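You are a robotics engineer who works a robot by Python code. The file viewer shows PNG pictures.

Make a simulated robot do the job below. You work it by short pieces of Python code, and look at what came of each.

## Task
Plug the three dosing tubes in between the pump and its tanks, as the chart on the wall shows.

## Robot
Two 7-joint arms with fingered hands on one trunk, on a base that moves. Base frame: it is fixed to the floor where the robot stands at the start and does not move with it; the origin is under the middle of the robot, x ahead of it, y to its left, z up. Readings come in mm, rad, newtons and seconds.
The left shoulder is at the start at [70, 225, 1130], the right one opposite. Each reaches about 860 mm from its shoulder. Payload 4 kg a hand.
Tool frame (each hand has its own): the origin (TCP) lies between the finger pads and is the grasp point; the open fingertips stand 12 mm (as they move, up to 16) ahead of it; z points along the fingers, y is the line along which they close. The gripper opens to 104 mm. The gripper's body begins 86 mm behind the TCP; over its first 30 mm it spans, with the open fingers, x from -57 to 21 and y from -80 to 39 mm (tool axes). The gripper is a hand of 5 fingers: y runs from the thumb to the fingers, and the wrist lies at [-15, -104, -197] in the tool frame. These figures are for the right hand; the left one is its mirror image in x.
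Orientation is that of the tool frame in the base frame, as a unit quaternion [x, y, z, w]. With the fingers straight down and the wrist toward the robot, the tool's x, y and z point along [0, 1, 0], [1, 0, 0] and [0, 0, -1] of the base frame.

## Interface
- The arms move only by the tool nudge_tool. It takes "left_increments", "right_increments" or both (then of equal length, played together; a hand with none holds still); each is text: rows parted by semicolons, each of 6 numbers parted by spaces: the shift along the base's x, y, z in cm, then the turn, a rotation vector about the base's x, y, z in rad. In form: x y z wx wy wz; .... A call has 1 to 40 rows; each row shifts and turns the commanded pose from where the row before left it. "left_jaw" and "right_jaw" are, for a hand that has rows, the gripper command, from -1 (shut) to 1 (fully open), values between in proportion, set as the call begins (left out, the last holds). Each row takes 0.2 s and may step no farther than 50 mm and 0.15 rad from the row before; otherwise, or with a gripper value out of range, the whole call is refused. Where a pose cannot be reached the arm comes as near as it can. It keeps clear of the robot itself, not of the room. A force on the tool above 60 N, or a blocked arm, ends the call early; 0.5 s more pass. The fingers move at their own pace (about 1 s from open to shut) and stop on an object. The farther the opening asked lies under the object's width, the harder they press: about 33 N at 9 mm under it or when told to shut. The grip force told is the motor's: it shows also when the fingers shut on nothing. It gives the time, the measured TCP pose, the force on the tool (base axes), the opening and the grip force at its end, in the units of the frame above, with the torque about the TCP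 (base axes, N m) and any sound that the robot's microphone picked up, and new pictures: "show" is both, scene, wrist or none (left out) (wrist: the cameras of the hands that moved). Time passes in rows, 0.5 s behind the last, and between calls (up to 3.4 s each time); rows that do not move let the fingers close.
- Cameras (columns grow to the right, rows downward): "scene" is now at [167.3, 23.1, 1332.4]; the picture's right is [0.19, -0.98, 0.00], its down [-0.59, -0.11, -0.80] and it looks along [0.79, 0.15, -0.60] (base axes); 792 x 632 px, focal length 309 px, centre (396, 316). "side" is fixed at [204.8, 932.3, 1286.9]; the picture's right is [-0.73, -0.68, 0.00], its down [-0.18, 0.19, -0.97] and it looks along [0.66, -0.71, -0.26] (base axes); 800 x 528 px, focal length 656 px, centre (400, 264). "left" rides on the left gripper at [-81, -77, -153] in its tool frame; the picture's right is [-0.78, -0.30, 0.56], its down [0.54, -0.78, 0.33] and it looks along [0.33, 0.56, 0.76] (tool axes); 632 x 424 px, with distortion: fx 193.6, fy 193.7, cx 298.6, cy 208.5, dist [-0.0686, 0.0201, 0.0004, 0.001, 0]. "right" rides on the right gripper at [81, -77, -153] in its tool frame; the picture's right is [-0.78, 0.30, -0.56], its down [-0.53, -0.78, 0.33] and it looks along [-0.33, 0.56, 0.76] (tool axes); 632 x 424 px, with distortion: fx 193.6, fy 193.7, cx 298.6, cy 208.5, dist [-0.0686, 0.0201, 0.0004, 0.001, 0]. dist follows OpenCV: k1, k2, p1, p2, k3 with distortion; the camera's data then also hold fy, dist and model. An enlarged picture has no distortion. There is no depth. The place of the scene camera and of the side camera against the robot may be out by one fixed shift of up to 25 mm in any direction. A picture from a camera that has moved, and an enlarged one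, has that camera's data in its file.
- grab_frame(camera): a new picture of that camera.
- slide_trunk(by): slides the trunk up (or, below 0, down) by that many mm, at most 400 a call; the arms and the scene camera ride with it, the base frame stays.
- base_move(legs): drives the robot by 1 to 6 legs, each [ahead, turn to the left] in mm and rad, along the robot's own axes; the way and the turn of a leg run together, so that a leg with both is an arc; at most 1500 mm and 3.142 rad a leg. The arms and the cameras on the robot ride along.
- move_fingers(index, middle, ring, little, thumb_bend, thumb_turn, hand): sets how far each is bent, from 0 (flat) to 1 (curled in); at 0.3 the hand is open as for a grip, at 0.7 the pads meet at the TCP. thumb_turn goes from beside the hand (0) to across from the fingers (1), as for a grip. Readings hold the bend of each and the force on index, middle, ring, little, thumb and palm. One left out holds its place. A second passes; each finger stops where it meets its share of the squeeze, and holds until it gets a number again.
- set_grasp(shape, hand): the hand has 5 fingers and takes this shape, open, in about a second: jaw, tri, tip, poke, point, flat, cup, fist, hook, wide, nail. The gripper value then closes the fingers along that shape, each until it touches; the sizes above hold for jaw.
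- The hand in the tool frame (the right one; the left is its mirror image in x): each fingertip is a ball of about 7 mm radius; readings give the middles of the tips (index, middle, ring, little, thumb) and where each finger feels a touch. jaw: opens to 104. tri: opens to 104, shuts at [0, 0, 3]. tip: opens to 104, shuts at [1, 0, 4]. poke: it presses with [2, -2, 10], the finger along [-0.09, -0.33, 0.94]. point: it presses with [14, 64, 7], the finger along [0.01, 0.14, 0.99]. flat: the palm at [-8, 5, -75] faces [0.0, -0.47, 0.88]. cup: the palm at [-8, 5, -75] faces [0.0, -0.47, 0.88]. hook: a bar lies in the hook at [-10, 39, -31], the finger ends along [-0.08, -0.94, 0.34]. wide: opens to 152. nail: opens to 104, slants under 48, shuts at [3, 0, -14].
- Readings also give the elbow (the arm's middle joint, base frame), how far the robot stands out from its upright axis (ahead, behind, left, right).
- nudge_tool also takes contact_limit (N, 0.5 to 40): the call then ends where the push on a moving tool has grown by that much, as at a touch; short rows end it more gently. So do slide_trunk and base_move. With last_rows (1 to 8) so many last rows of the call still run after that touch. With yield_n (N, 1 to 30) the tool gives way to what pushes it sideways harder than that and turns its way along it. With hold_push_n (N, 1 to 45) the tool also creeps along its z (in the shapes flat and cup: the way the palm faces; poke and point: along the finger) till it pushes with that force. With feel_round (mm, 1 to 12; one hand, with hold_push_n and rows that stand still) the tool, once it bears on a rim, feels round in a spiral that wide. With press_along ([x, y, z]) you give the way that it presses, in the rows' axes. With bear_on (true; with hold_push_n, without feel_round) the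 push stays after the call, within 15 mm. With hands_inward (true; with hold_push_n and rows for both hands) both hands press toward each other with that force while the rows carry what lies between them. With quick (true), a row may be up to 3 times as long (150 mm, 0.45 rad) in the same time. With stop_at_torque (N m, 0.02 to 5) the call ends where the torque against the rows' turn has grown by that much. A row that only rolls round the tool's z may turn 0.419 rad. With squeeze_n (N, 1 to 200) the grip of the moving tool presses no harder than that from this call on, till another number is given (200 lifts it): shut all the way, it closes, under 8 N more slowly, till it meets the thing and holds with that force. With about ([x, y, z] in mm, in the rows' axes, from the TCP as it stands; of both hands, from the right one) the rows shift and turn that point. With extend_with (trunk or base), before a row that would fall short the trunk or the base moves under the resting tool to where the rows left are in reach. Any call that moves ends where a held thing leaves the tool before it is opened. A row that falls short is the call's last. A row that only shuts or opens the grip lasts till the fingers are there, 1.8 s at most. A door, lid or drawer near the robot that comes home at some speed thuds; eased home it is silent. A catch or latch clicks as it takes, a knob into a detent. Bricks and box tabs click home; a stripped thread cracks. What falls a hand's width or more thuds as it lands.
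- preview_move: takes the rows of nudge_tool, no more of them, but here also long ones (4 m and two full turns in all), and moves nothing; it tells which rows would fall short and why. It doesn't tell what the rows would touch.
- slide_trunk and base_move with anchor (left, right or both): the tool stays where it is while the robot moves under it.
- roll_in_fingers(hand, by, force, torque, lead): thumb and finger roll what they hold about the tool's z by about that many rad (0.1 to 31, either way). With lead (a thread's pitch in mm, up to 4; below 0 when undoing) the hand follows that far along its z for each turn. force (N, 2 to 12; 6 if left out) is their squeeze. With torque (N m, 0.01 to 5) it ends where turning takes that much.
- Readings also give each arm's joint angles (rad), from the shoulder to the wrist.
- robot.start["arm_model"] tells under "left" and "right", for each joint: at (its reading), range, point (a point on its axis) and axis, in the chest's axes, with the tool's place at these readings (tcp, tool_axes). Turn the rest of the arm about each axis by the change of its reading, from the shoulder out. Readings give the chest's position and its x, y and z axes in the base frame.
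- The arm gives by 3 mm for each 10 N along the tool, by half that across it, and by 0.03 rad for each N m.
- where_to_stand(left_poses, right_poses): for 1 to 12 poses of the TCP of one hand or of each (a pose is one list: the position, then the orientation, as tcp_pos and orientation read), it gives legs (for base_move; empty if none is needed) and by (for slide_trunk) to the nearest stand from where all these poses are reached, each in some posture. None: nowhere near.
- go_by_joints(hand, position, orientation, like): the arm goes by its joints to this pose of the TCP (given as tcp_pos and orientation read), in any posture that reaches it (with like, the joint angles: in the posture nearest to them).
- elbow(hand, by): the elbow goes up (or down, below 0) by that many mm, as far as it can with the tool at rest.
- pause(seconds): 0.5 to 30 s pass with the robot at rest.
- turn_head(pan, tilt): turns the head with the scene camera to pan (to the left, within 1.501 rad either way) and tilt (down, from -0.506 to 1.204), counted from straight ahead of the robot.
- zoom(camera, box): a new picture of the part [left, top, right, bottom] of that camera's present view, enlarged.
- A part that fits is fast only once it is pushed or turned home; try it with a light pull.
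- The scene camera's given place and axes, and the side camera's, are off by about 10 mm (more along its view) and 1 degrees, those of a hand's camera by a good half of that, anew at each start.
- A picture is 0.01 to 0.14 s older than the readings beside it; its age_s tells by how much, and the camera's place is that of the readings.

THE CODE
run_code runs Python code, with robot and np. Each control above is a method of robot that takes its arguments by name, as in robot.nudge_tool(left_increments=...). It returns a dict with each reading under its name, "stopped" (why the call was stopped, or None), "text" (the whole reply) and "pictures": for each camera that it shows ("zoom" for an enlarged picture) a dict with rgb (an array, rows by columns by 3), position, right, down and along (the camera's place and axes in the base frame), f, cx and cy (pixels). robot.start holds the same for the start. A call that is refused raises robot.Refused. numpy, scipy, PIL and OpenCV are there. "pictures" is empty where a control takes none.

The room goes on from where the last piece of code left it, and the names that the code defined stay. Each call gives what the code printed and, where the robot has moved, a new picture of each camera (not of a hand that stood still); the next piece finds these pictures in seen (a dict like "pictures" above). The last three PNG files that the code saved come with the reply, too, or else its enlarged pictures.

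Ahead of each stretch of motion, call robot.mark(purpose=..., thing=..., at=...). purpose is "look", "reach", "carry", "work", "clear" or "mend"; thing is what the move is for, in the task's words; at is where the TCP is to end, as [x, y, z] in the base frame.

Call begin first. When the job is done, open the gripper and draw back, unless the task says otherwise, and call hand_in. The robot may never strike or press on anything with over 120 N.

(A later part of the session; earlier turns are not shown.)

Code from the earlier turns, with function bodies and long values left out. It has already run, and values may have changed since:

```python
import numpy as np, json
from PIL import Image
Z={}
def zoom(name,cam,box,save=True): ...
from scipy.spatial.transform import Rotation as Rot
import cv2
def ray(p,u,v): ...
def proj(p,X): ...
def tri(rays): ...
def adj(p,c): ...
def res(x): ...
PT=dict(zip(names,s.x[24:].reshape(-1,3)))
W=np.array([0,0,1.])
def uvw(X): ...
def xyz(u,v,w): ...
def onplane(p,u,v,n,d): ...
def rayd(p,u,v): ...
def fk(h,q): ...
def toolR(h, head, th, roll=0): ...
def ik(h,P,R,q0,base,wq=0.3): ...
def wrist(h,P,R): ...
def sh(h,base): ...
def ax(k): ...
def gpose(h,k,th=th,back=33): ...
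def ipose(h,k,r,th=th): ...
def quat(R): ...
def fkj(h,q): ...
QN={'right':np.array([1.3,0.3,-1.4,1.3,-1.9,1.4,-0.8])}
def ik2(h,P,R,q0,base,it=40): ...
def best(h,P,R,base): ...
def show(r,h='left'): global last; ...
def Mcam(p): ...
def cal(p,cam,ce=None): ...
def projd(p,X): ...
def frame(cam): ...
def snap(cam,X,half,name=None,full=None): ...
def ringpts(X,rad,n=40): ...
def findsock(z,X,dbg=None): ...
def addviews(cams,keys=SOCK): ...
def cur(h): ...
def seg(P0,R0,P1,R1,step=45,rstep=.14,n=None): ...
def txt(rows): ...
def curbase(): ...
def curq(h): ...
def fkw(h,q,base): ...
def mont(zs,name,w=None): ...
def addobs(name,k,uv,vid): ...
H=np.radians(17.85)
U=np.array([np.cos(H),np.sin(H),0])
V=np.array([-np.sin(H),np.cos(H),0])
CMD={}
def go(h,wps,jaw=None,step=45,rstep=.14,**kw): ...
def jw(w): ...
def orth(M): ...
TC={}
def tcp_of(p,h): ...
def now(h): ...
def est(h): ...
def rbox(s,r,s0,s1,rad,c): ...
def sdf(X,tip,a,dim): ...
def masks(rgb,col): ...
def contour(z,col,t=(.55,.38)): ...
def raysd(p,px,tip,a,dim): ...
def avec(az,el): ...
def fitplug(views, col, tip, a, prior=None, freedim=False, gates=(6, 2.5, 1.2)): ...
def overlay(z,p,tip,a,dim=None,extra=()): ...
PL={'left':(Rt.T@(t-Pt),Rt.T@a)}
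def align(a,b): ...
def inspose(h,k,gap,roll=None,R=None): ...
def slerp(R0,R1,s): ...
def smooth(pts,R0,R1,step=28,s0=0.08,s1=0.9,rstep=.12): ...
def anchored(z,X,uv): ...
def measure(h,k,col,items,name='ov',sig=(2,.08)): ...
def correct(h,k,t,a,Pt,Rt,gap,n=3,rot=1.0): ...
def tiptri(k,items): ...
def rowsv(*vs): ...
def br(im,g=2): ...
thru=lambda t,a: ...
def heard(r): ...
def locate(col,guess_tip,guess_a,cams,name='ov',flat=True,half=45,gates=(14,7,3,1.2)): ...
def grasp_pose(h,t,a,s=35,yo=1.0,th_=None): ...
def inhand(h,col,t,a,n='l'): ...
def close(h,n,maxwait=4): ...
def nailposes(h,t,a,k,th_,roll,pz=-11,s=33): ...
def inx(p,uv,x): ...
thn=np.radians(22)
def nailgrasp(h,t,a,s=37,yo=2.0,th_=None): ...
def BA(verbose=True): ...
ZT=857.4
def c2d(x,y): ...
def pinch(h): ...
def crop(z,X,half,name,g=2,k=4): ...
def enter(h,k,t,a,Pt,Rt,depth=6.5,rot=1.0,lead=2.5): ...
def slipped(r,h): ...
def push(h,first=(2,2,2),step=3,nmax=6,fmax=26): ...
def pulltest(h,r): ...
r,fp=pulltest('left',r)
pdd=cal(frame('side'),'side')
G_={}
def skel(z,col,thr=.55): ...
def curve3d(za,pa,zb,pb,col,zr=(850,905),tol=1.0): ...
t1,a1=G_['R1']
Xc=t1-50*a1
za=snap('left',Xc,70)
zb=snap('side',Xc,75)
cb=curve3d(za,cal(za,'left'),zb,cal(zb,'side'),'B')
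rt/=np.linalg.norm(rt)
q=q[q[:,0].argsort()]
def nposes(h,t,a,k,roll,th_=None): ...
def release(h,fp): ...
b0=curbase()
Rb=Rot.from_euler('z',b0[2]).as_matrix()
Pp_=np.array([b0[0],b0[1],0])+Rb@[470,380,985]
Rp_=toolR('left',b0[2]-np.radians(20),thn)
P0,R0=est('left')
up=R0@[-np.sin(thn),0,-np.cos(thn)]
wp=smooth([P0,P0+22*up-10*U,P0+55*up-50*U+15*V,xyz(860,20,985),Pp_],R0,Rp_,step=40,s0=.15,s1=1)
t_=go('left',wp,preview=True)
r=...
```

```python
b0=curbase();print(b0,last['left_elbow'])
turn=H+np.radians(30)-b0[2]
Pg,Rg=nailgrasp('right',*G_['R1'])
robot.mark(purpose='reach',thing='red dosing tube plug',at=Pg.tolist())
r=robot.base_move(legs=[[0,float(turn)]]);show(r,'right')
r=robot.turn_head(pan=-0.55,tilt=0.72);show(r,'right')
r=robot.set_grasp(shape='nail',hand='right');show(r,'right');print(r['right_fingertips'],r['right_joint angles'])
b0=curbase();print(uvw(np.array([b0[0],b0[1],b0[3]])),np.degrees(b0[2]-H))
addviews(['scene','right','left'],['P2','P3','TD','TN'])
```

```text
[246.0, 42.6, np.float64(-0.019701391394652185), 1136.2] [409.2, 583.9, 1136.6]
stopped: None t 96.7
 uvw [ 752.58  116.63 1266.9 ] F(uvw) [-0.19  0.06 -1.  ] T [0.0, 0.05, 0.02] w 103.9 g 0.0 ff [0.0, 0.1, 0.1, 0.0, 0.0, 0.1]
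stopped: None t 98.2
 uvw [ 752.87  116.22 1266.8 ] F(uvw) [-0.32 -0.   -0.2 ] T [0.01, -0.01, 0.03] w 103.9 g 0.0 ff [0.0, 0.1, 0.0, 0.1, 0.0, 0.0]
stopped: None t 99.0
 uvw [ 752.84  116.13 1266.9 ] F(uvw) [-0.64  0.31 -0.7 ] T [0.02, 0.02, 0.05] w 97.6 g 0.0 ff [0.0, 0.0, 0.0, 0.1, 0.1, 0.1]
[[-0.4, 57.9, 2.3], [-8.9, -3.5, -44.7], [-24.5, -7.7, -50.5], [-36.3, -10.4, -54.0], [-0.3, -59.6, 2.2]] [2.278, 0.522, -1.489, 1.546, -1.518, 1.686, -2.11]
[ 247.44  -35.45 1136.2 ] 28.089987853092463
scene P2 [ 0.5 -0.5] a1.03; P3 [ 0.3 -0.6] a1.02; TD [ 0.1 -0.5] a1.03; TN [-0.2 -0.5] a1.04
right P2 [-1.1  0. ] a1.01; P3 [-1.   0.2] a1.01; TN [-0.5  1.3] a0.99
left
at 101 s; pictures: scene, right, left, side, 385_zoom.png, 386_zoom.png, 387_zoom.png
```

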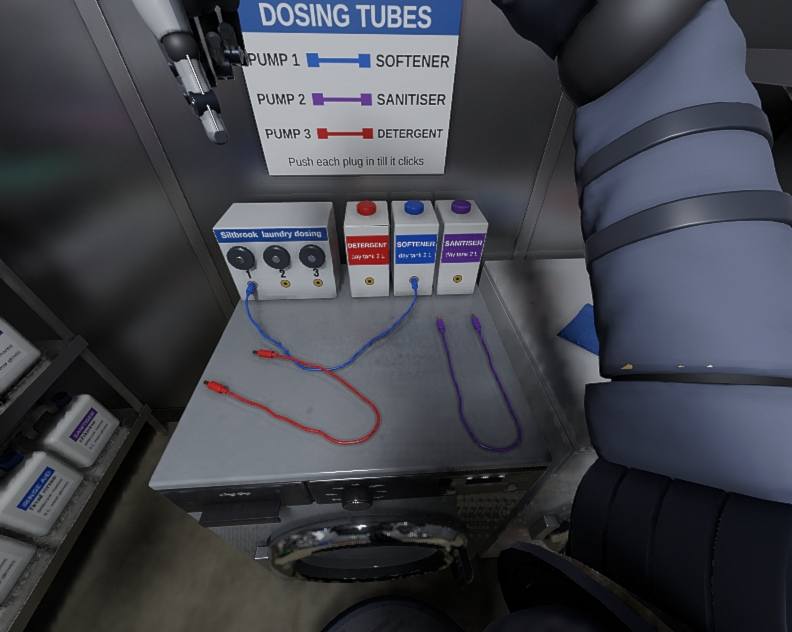

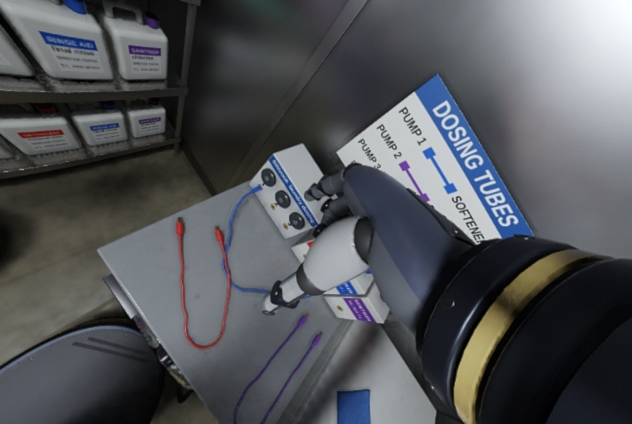

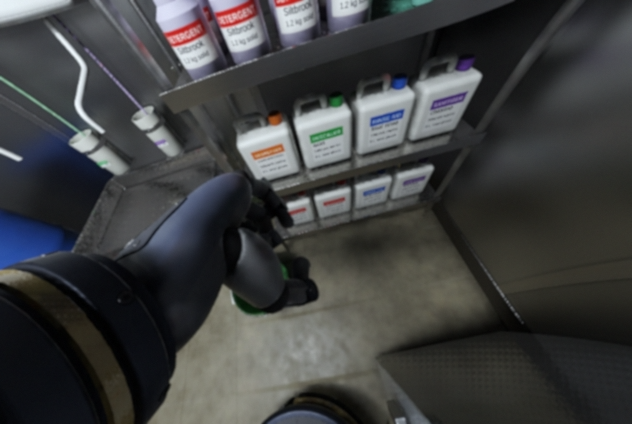

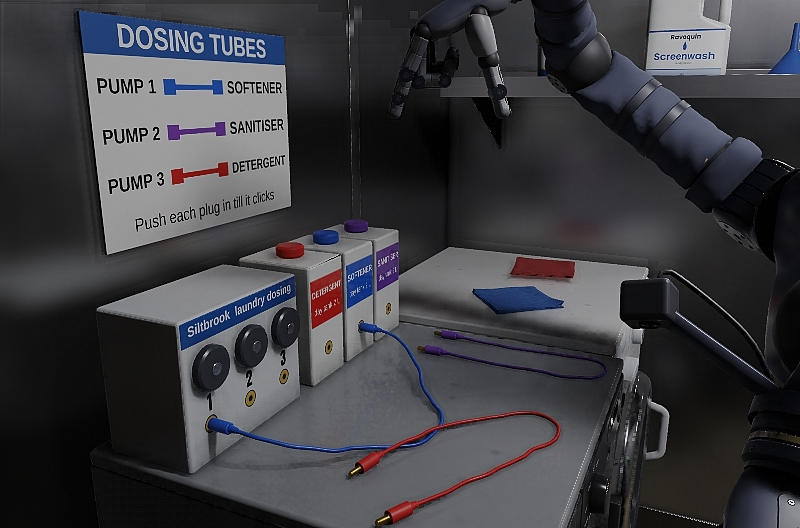

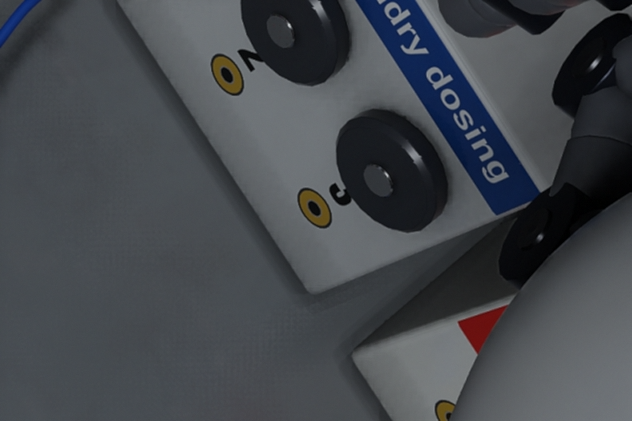

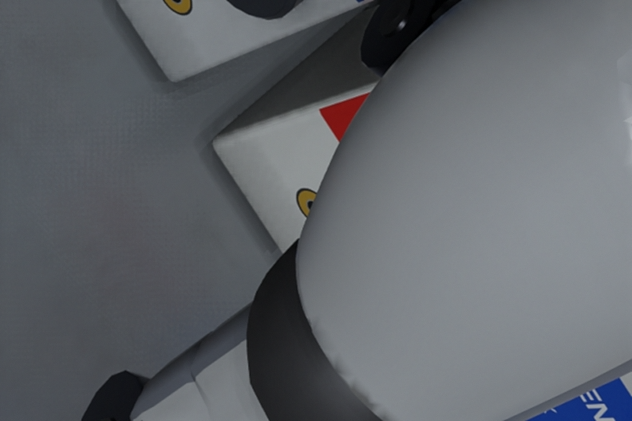

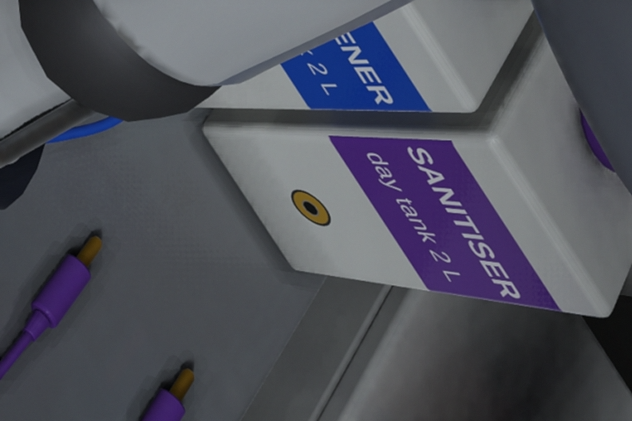

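```python
BA()
t1,a1=locate('R',*G_['R1'],['scene','side','right'],flat=False,gates=(5,2.5,1.2))
thR=np.radians(20)
Pg,Rg=nailgrasp('right',t1,a1,yo=0,th_=thR);Ph=Pg+[0,0,45]
P0,R0=est('right');CMD['right']=(P0,R0)
wp=smooth([P0,(P0+Ph)/2+[0,0,20],Ph+[0,0,60],Ph],R0,Rg,step=45,s0=0,s1=.85)
_,(Pi,Ri)=nposes('right',t1,a1,'TD',24,thR)
t_=go('right',wp+[(Pg,Rg),(Pg+[0,0,60],Rg),(Pi-40*U,Ri),(Pi,Ri)],preview=True)
if 'short' not in t_:
    r=go('right',wp+[(Ph,Rg)],jaw=jw(26));print(r['right_fingertips'],r['right_joint angles'])
CMD.clear()
addviews(['right'],['P2','P3','TD'])
t1,a1=locate('R',t1,a1,['right','side'],flat=False,gates=(5,2.5,1.2))
```

```text
cost 32.30873174895543 n 130
scene [22.4   5.74 -0.5 ] [-0.46  0.5  -0.3 ]
side [ 4.3  -3.6  26.11] [ 0.51 -0.19  0.19]
right [5.69 4.7  1.04] [-0.15 -0.28  0.07]
left [-3.72 -0.66  2.14] [0.27 0.66 0.04]
{'P1': [999.3, 248.9, 900.4], 'P2': [999.2, 174.0, 900.3], 'P3': [999.1, 98.9, 900.3], 'TD': [998.9, -21.3, 900.3], 'TS': [998.7, -126.2, 900.3], 'TN': [998.4, -231.1, 900.3]}
[114, 170, 85] tip [829.49 214.14 856.47] heading rel U 72.92696941564732 pitch -4.06822343932926
26 rows every row is in reach
right fingertips at the last pose, as now bent (base frame): [[960.0, 239.0, 861.0], [924.0, 268.0, 926.0], [906.0, 265.0, 929.0], [894.0, 261.0, 932.0], [927.0, 341.0, 909.0]]
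stopped: None t 109.2
 uvw [819.64 182.65 887.4 ] F(uvw) [ 0.42 -1.29 -1.3 ] T [0.01, -0.02, 0.0] w 26.2 g 0.0 ff [0.0, 0.0, 0.1, 0.0, 0.0, 0.0]
 | right joints allow a turn about the tool's z of: [4.538, -2.618]
 err [0.18 1.13 0.05] [ 0.05 -0.33  0.15] tips [2.1, 20.0, -12.6] [2.9, -20.8, -15.2]
[[2.1, 20.0, -12.6], [-8.7, -4.7, -46.7], [-25.1, -6.4, -55.1], [-36.0, -7.7, -62.4], [2.9, -20.8, -15.2]] [1.669, 0.419, -1.899, 1.745, -2.264, 1.41, -0.757]
right P2 [-0.8  1.6] a1.02; P3 [-0.9  1.7] a1.02; TD [-1.2  1.5] a1.03
[110, 171] tip [827.84 217.19 858.59] heading rel U 73.17436695593176 pitch -3.2408825238202366
at 109 s; pictures: scene, right, side, ov.png
```

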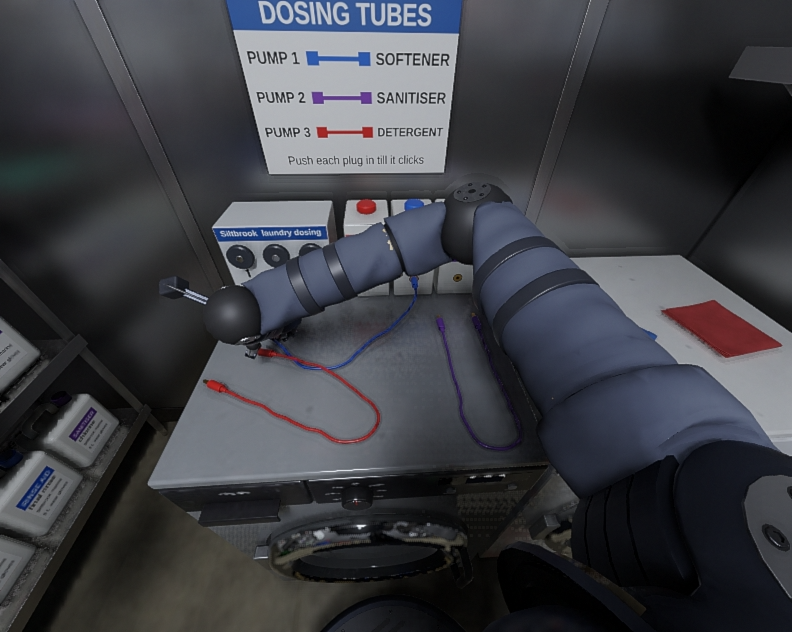

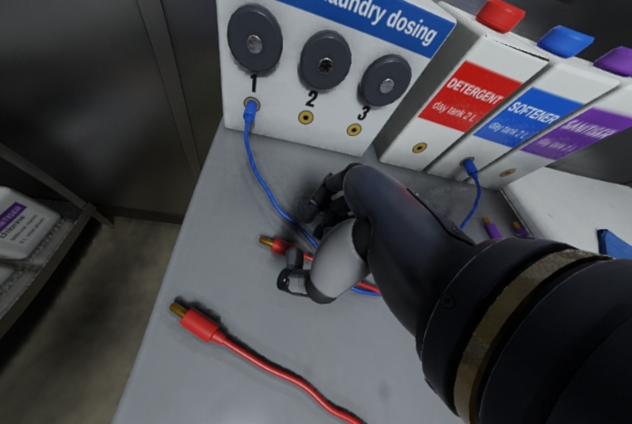

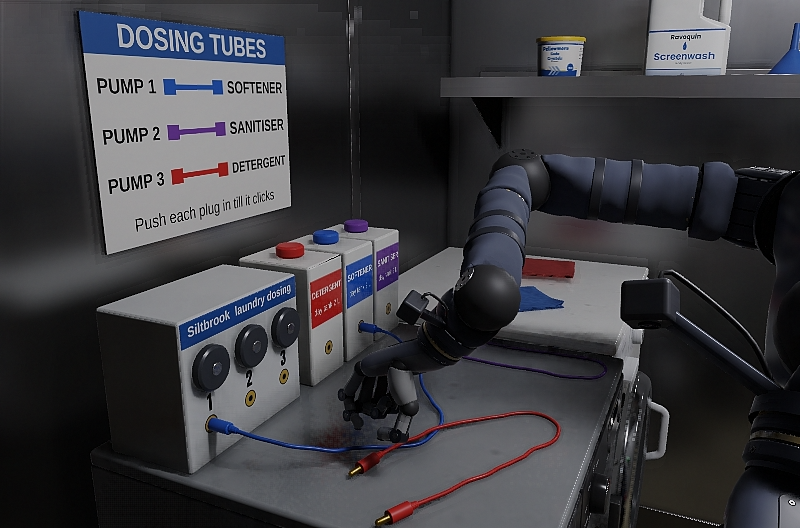

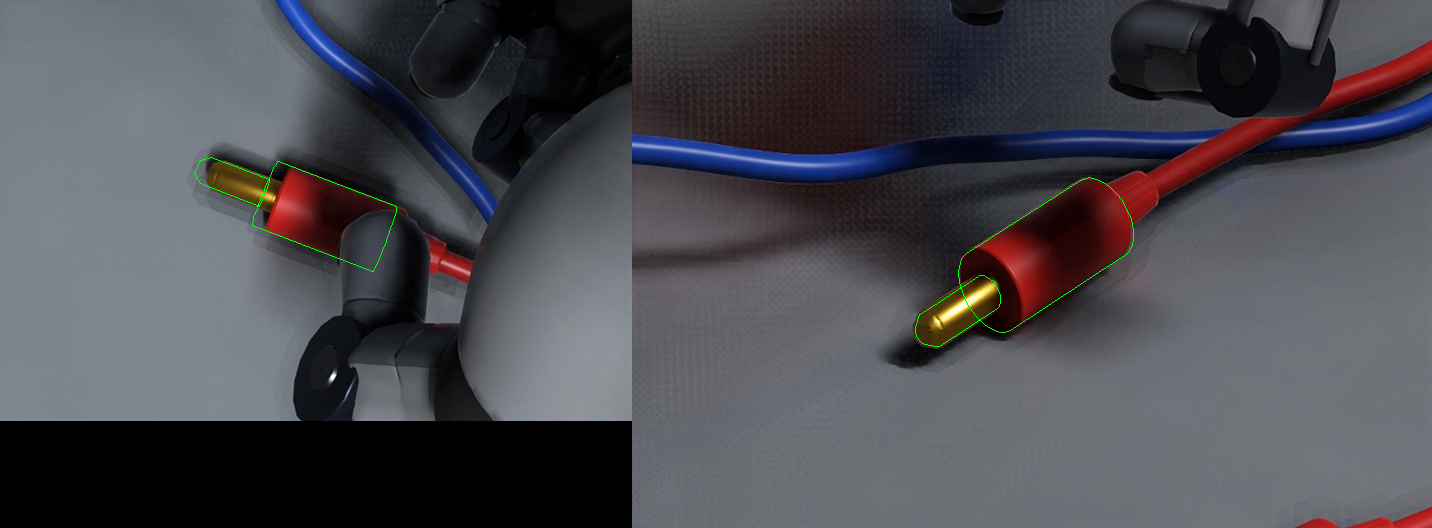

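```python
BA()
t1=t1-3*a1-2*W
zs=[snap(c,t1-25*a1,45) for c in('right','side')];vw=[(z,cal(z,z['cam'])) for z in zs]
t1,a1,_,n=fitplug(vw,'R',t1,a1,gates=(4,3,2,1.2));print(n,uvw(t1),np.degrees([np.arctan2(a1@V,a1@U),np.arcsin(a1[2])]))
Pt,Rt=now('right');tips=[Pt+Rt@np.array(last['right_fingertips'][i]) for i in(0,4)]
ims=[]
for z,p in vw:
    im=overlay(z,p,t1,a1,extra=[(X_,7) for X_ in tips]).copy()
    for x,y in contour(z,'R').astype(int):im[y,x]=(255,255,255)
    ims.append(br(im,1.5))
mont(ims,'ov')
```

```text
cost 32.873843382909 n 133
scene [22.37  5.46 -0.93] [-0.48  0.5  -0.33]
side [ 4.62 -3.63 25.81] [ 0.51 -0.21  0.17]
right [6.26 3.94 0.62] [-0.18 -0.31  0.02]
left [-3.77 -0.61  2.  ] [0.27 0.66 0.02]
{'P1': [999.2, 249.1, 900.3], 'P2': [999.1, 174.2, 900.3], 'P3': [999.0, 99.1, 900.2], 'TD': [998.9, -21.2, 900.3], 'TS': [998.7, -126.2, 900.3], 'TN': [998.6, -231.2, 900.3]}
[127, 169] [828.68 215.42 857.28] [72.85 -3.62]
at 109 s; pictures: ov.png
```

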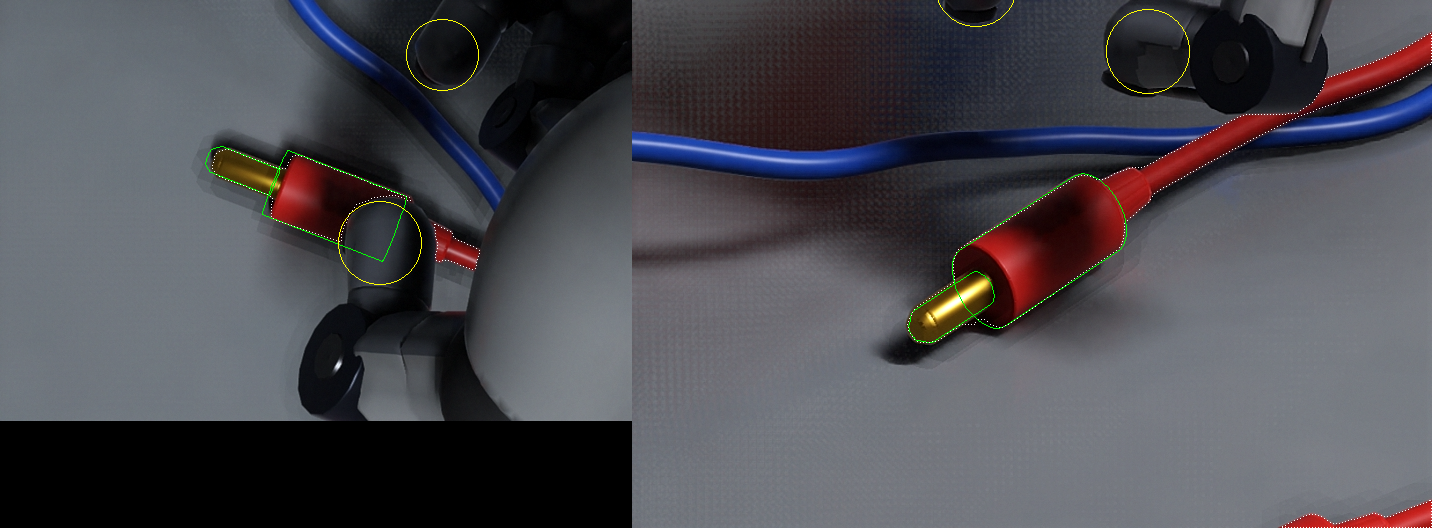

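```python
t1=t1-1.5*a1
Pg,Rg=nailgrasp('right',t1,a1,yo=-.5,th_=thR);print(uvw(Pg))
CMD['right']=est('right')
r=go('right',[(Pg+[0,0,20],Rg,13),(Pg+[0,0,6],Rg,5),(Pg+[0,0,-1],Rg,1.2)],contact_limit=3);CMD.clear();print(r.get('right_touch'),r['right_fingertips'])
Pt,Rt=now('right');print('balls z',[(Pt+Rt@np.array(last['right_fingertips'][i]))[2] for i in(0,4)],uvw(Pt))
X=t1-33*a1
snap('right',X,38,'l');snap('side',X,40,'d');None
```

```text
[818.65 181.21 842.35]
stopped: stopped in row 9 (right hand): the force on the tool changed by as much as was asked; the commanded pose now lies on the row's line, as far along as the tool got t 112.0
 uvw [816.65 181.51 847.  ] F(uvw) [0.44 0.07 1.7 ] T [0.02, -0.03, 0.02] w 26.1 g 0.0 ff [0.0, 0.0, 0.1, 0.0, 0.0, 0.1]
 | right joints allow a turn about the tool's z of: [4.538, -2.618]
 | stopped in row 9 (right hand): the force on the tool changed by as much as was asked; the commanded pose now lies on the row's line, as far along as the tool got
 err [-2.    0.3   5.65] [-0.13  0.09 -0.28] tips [2.3, 19.8, -14.4] [2.9, -20.8, -15.2]
None [[2.3, 19.8, -14.4], [-8.7, -4.7, -46.7], [-25.1, -6.4, -55.1], [-36.0, -7.7, -62.4], [2.9, -20.8, -15.2]]
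balls z [np.float64(860.8287742606717), np.float64(861.9166454263559)] [818.62 181.33 846.57]
at 112 s; pictures: scene, right, side, l.png, d.png
```

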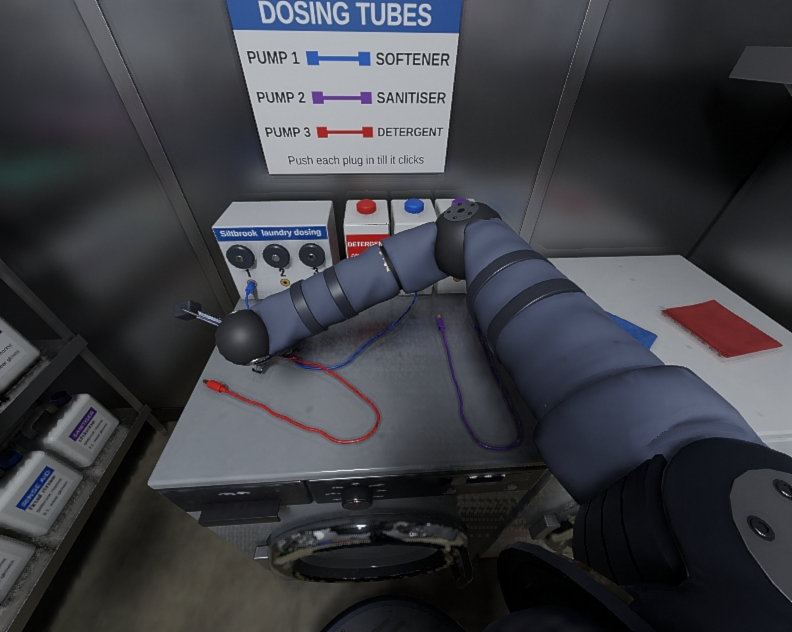

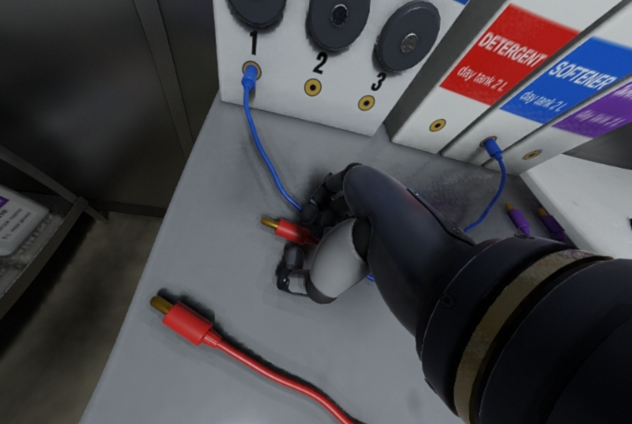

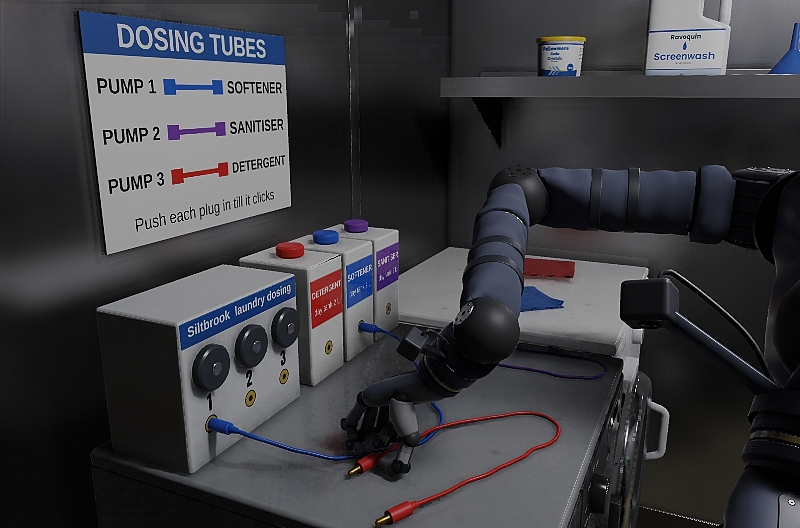

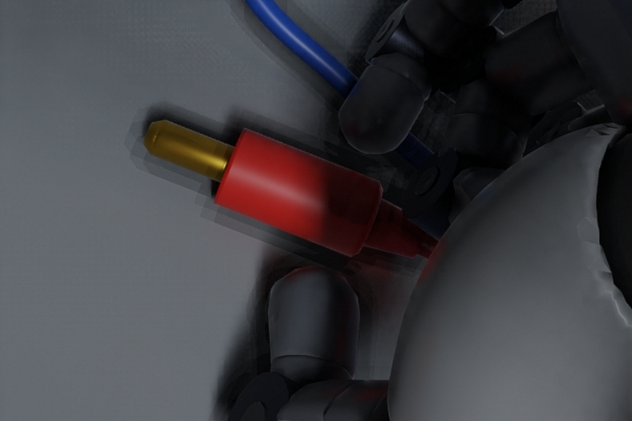

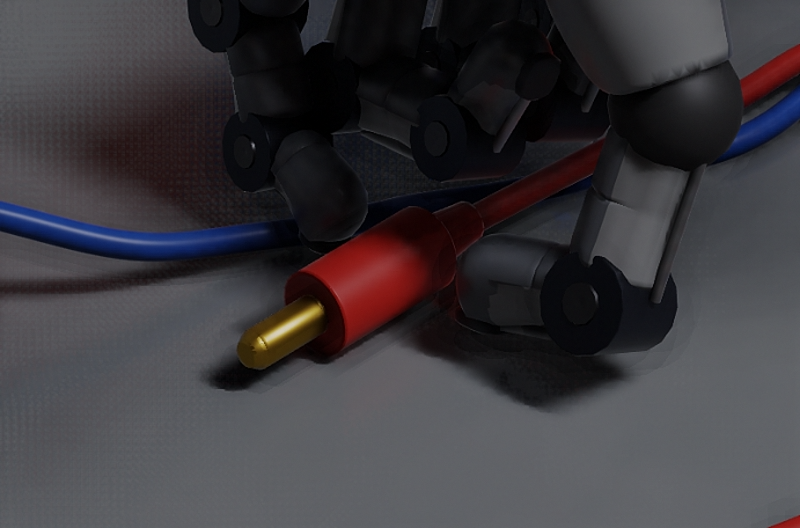

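```python
r=robot.nudge_tool(right_increments=rowsv(0*W,0*W,0*W,-.6*W,-.6*W,0*W,0*W),right_jaw=-1,squeeze_n=14);show(r,'right');print(r['right_fingertips'],r.get('right_touch'))
snap('right',X,38,'l0');snap('side',X,40,'d');None
```

```text
stopped: None t 114.5
 uvw [818.66 180.24 845.8 ] F(uvw) [1.17 0.04 1.6 ] T [0.01, 0.0, -0.01] w 7.1 g 13.7 ff [13.6, 0.0, 0.0, 0.0, 12.7, 0.1]
 | right joints allow a turn about the tool's z of: [4.538, -2.618]
[[1.8, 10.3, -13.3], [-8.6, -2.4, -57.8], [-25.3, -5.3, -64.9], [-36.9, -6.0, -70.4], [1.5, -13.1, -15.3]] [[3.1, 6.1, -11.4], None, None, None, [3.4, -8.1, -11.6]]
at 114 s; pictures: scene, right, side, l0.png, d.png
```

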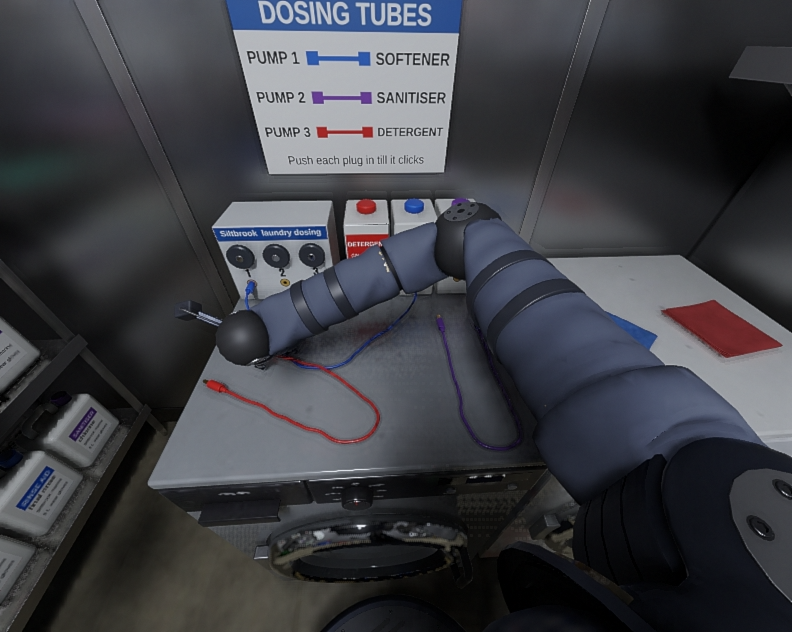

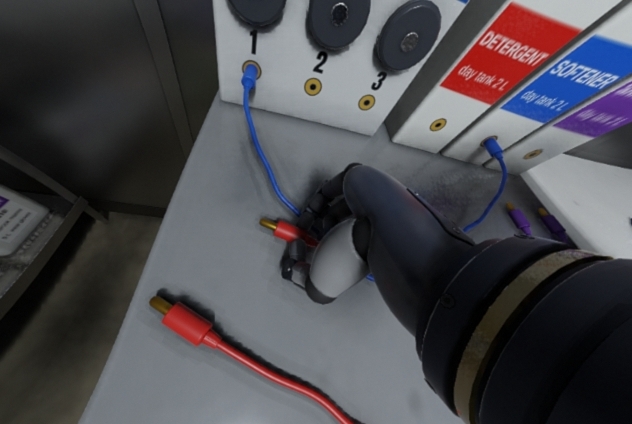

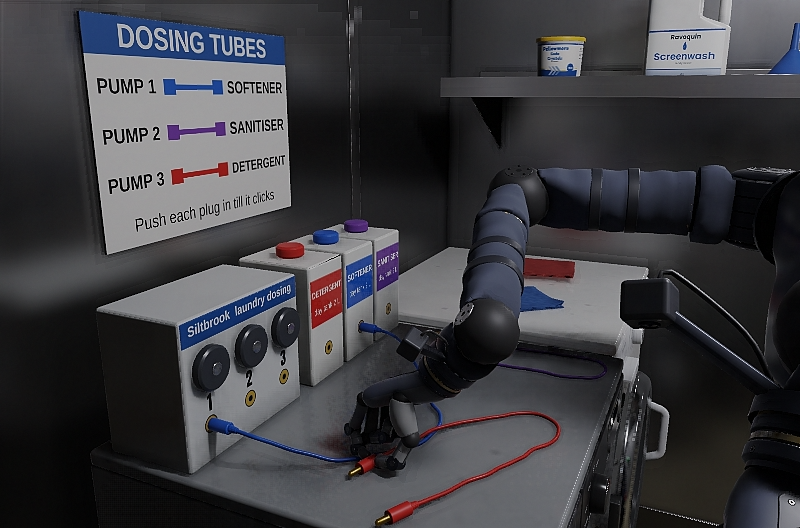

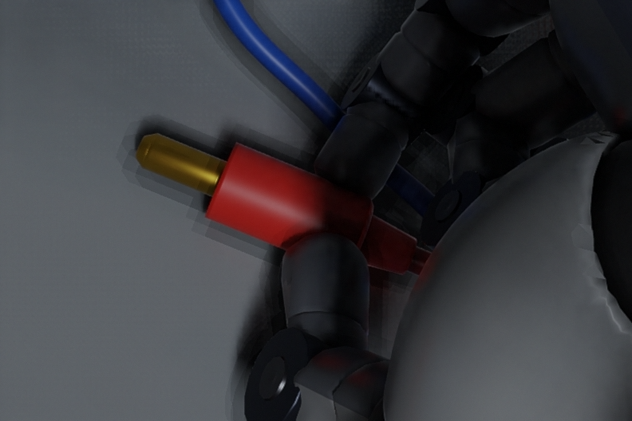

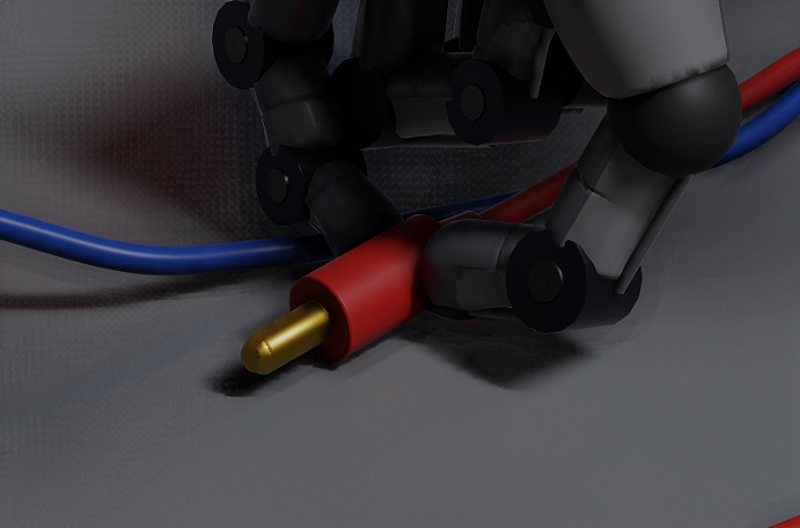

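```python
vw=[(Z[n],cal(Z[n],Z[n]['cam'])) for n in('l0','d')]
t,a,_,n=fitplug(vw,'R',t1,a1,gates=(4,3,2,1.2));print(n,uvw(t),np.degrees([np.arctan2(a@V,a@U),np.arcsin(a[2])]))
Pt,Rt=now('right');tips=[Pt+Rt@np.array(last['right_fingertips'][i]) for i in(0,4)]
for X_ in tips:
    d=X_-t;s=-(d@a);print('s',round(s,1),'off',d+s*a,np.linalg.norm(d+s*a))
Image.fromarray(br(overlay(*vw[1],t,a,extra=[(X_,7) for X_ in tips])[130:420,200:660],2.5)).resize((1380,870),Image.LANCZOS).save('c.png')
```

```text
[154, 144] [828.21 217.16 858.36] [72.03 -0.48]
s 40.0 off [12.33 -0.03 -0.84] 12.358054995429312
s 41.2 off [-11.05   0.03   1.01] 11.100321651216658
at 114 s; pictures: c.png
```

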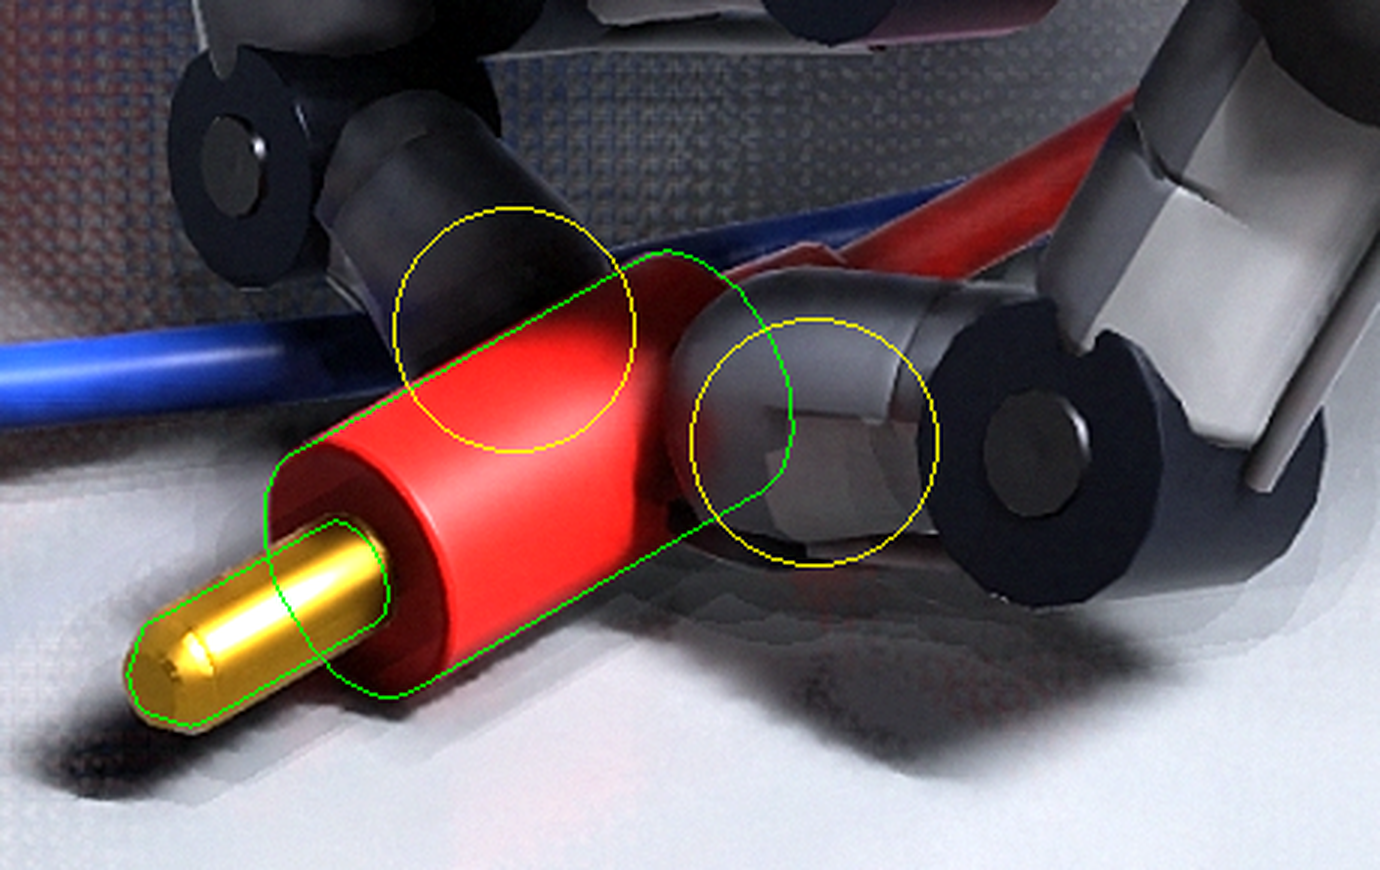

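```python
Pt,Rt=tcp_of(Z['l0'],'right');PL['right']=(Rt.T@(t-Pt),Rt.T@a)
robot.mark(purpose='carry',thing='red dosing tube plug to the detergent tank',at=(PT['TD']-55*U-14*W).tolist())
r=robot.nudge_tool(right_increments=rowsv(4*W,4*W,4*W,0*W),squeeze_n=10);show(r,'right');print(r['right_fingertips'],r.get('right_touch'))
snap('right',X+12*W,38,'l');snap('side',X+12*W,40,'d')
vw=[(Z[n],cal(Z[n],Z[n]['cam'])) for n in('l','d')]
t,a,_,n=fitplug(vw,'R',t+12*W,a,gates=(4,3,2,1.2));Pt,Rt=now('right');print(n,uvw(t),np.degrees([np.arctan2(a@V,a@U),np.arcsin(a[2])]),PL['right'],Rt.T@(t-Pt),Rt.T@a)
```

```text
stopped: None t 115.3
 uvw [816.74 181.8  857.4 ] F(uvw) [-0.54  0.6   0.  ] T [0.02, 0.01, 0.02] w 6.5 g 10.2 ff [11.7, 0.1, 0.1, 0.1, 11.0, 0.1]
 | right joints allow a turn about the tool's z of: [4.538, -2.618]
[[1.8, 10.3, -13.3], [-9.0, -3.1, -59.2], [-25.3, -3.6, -65.9], [-36.9, -6.0, -70.4], [1.5, -13.1, -15.3]] [[3.2, 5.7, -10.7], None, None, None, [2.8, -7.9, -12.8]]
[175, 147] [827.6  215.43 867.28] [72.65 -0.38] (array([39.69, -1.66, -0.08]), array([0.94, 0.01, 0.35])) [37.15 -0.49  2.95] [ 0.94 -0.    0.35]
at 115 s; pictures: scene, right, side, l.png, d.png
```

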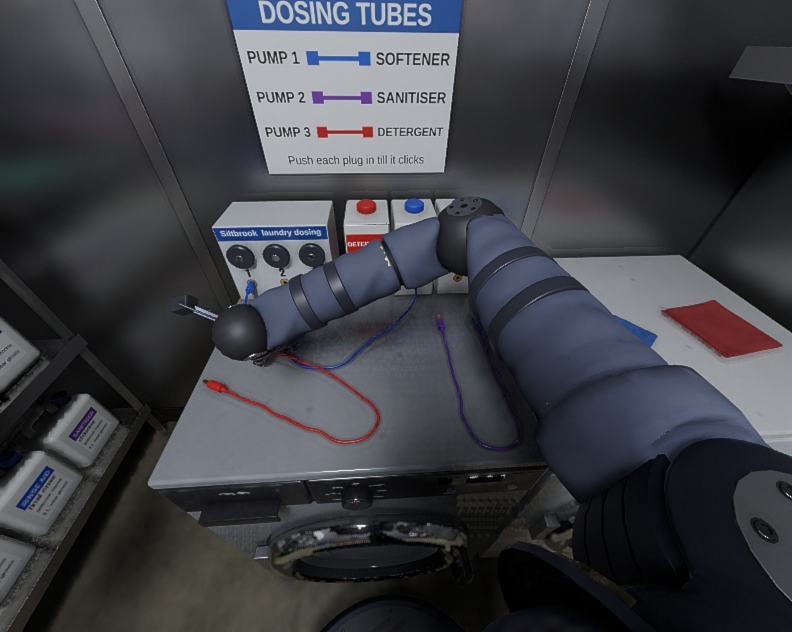

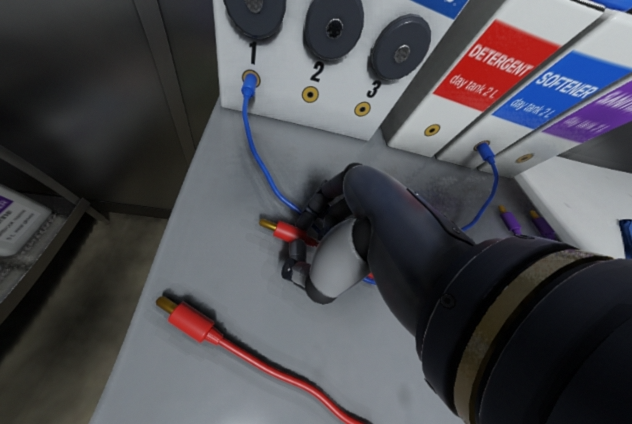

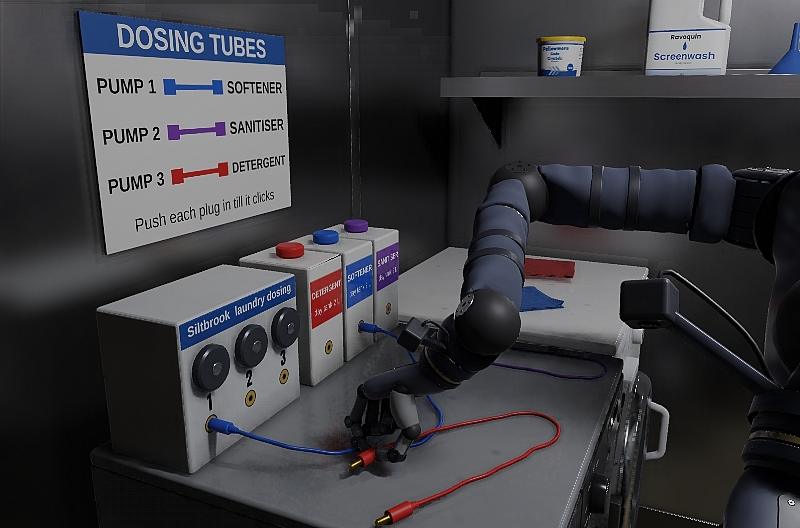

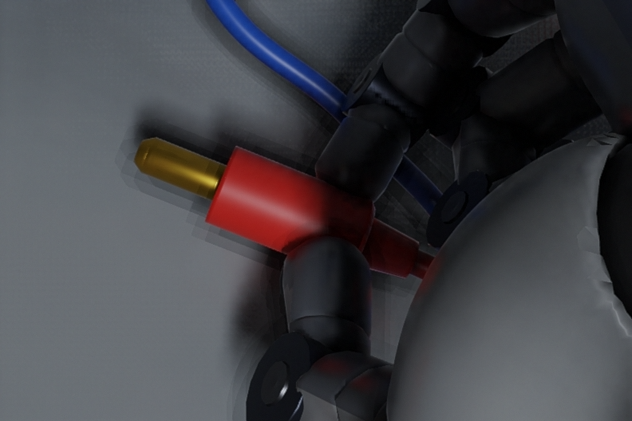

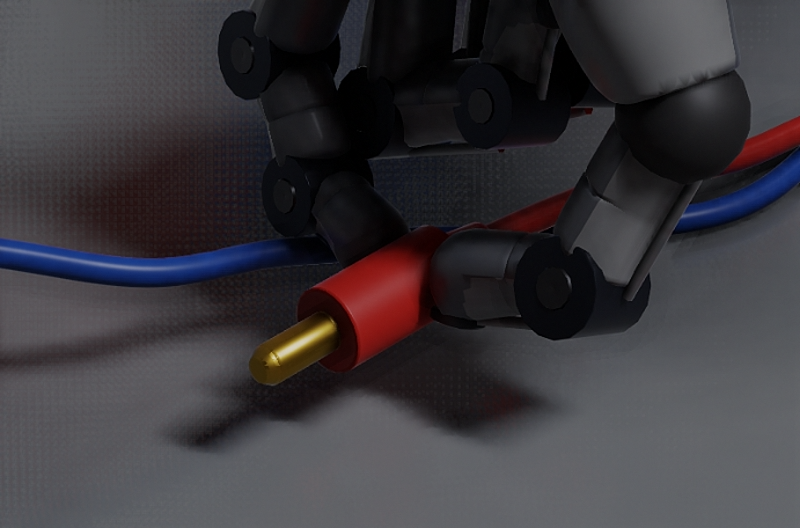

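```python
r=robot.pause(seconds=1.2);show(r,'right');print(r['right_fingertips'],r.get('right_touch'))
z0=Z['l'];snap('right',X+12*W,38,'l1');z1=Z['l1']
for z in(Z['l0'],z0,z1):
    Pt,Rt=tcp_of(z,'right');p=cal(z,'right');t0=Pt+Rt@PL['right'][0];a0=Rt@PL['right'][1]
    t,a,_,n=fitplug([(z,p)],'R',t0,a0,prior=lambda t,a:[(t-t0)[2]/.1,(a-a0)[2]/.003],gates=(3,2,1.2));print(Rt.T@(t-Pt),Rt.T@a)
```

```text
stopped: None t 116.5
 uvw [816.83 182.08 857.2 ] F(uvw) [0.82 0.58 0.2 ] T [-0.04, -0.05, -0.01] w 6.5 g 10.2 ff [11.6, 0.0, 0.1, 0.0, 11.0, 0.1]
[[1.8, 10.3, -13.3], [-9.0, -3.1, -59.2], [-25.3, -3.6, -65.9], [-36.9, -6.0, -70.4], [1.5, -13.1, -15.3]] [[3.1, 4.9, -11.0], None, None, None, [2.0, -8.6, -11.5]]
[37.85 -1.62 -0.74] [0.94 0.01 0.35]
[37.82 -2.21 -0.75] [0.94 0.01 0.35]
[37.84 -2.21 -0.74] [0.94 0.01 0.35]
at 117 s; pictures: scene, side, l1.png
```

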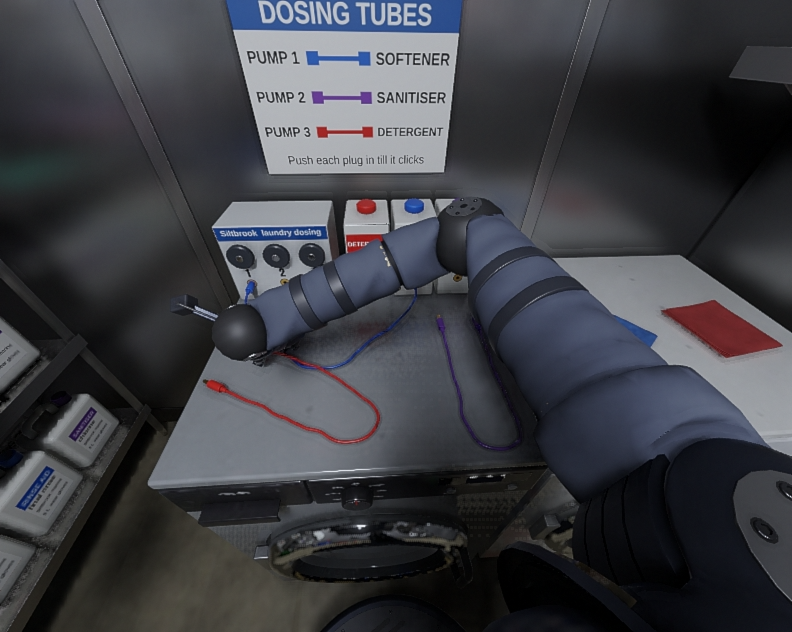

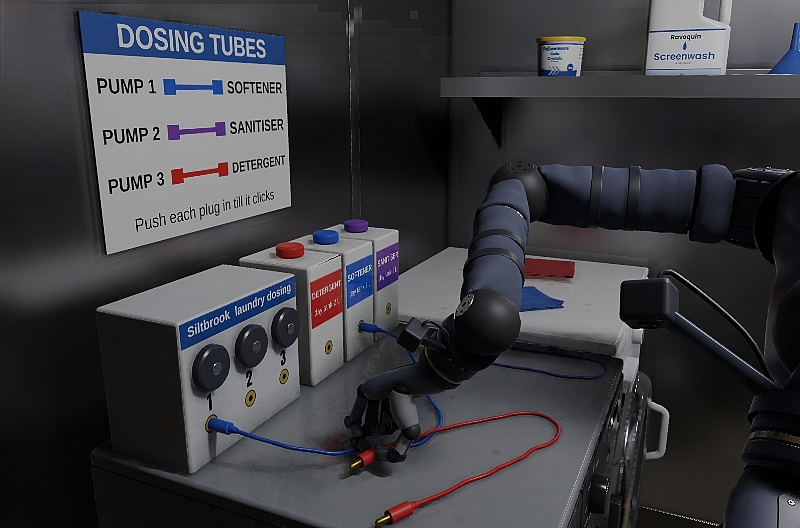

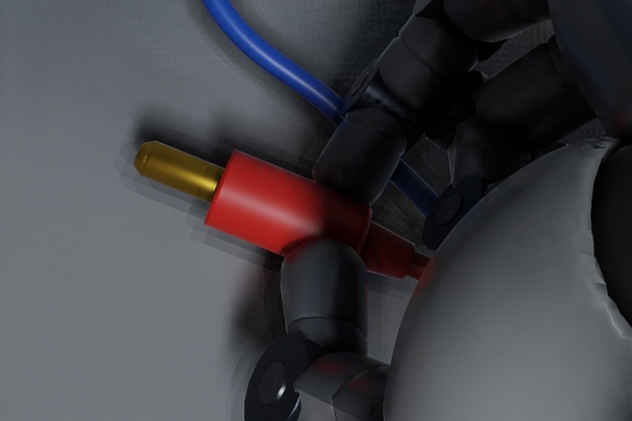

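```python
PL['right']=(np.array([37.3,-.8,2.2]),np.array([.938,0,.347]))
th=thR
P0,R0=est('right');P1_,R1_=inspose('right','TD',18,roll=24);print(uvw(P0),uvw(P1_))
wp=smooth([P0,P0+xyz(6,-4,22),xyz(875,120,912),xyz(918,35,905),P1_],R0,R1_,step=22,s0=.1,s1=.95,rstep=.1)
CMD['right']=(P0,R0)
t_=go('right',wp+[(P1_+42*U,R1_)],preview=True)
cam=[uvw(P+R@TC['right'][0]) for P,R in wp+[(P1_+35*U,R1_)]];print(np.array(cam).round()[::3],cam[-1])
if 'short' not in t_:
    r=go('right',wp+[(P1_,R1_)]);print(r.get('right_touch'),r['right_joint angles'])
CMD.clear()
X=PT['TD']-24*U
snap('right',X,38,'l');snap('scene',X,38,'s');snap('side',X,38,'d');None
```

```text
[816.99 181.66 857.19] [945.14 -17.54 890.  ]
22 rows every row is in reach
right fingertips at the last pose, as now bent (base frame): [[949.0, 270.0, 900.0], [925.0, 258.0, 941.0], [908.0, 253.0, 942.0], [895.0, 251.0, 942.0], [941.0, 289.0, 910.0]]
[[ 753.  227. 1038.]
 [ 769.  218. 1063.]
 [ 812.  193. 1084.]
 [ 862.  149. 1097.]
 [ 906.   92. 1098.]
 [ 937.   39. 1091.]
 [ 960.   -1. 1083.]
 [1003.  -17. 1078.]] [1003.3   -17.16 1078.47]
stopped: None t 121.3
 uvw [946.87 -19.27 892.3 ] F(uvw) [-0.19  0.06 -0.7 ] T [-0.05, -0.02, 0.02] w 6.5 g 10.4 ff [11.6, 0.1, 0.0, 0.0, 11.0, 0.0]
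 | right joints allow a turn about the tool's z of: [3.491, -1.571]
 err [ 1.73 -1.73  2.3 ] [-0.03 -0.12  0.3 ] tips [1.8, 10.3, -13.3] [1.5, -13.1, -15.3]
[[3.2, 6.0, -11.3], None, None, None, [3.5, -8.2, -12.8]] [1.576, 0.789, -1.684, 1.51, -1.915, 1.597, -0.169]
at 121 s; pictures: scene, right, side, l.png, s.png, d.png
```

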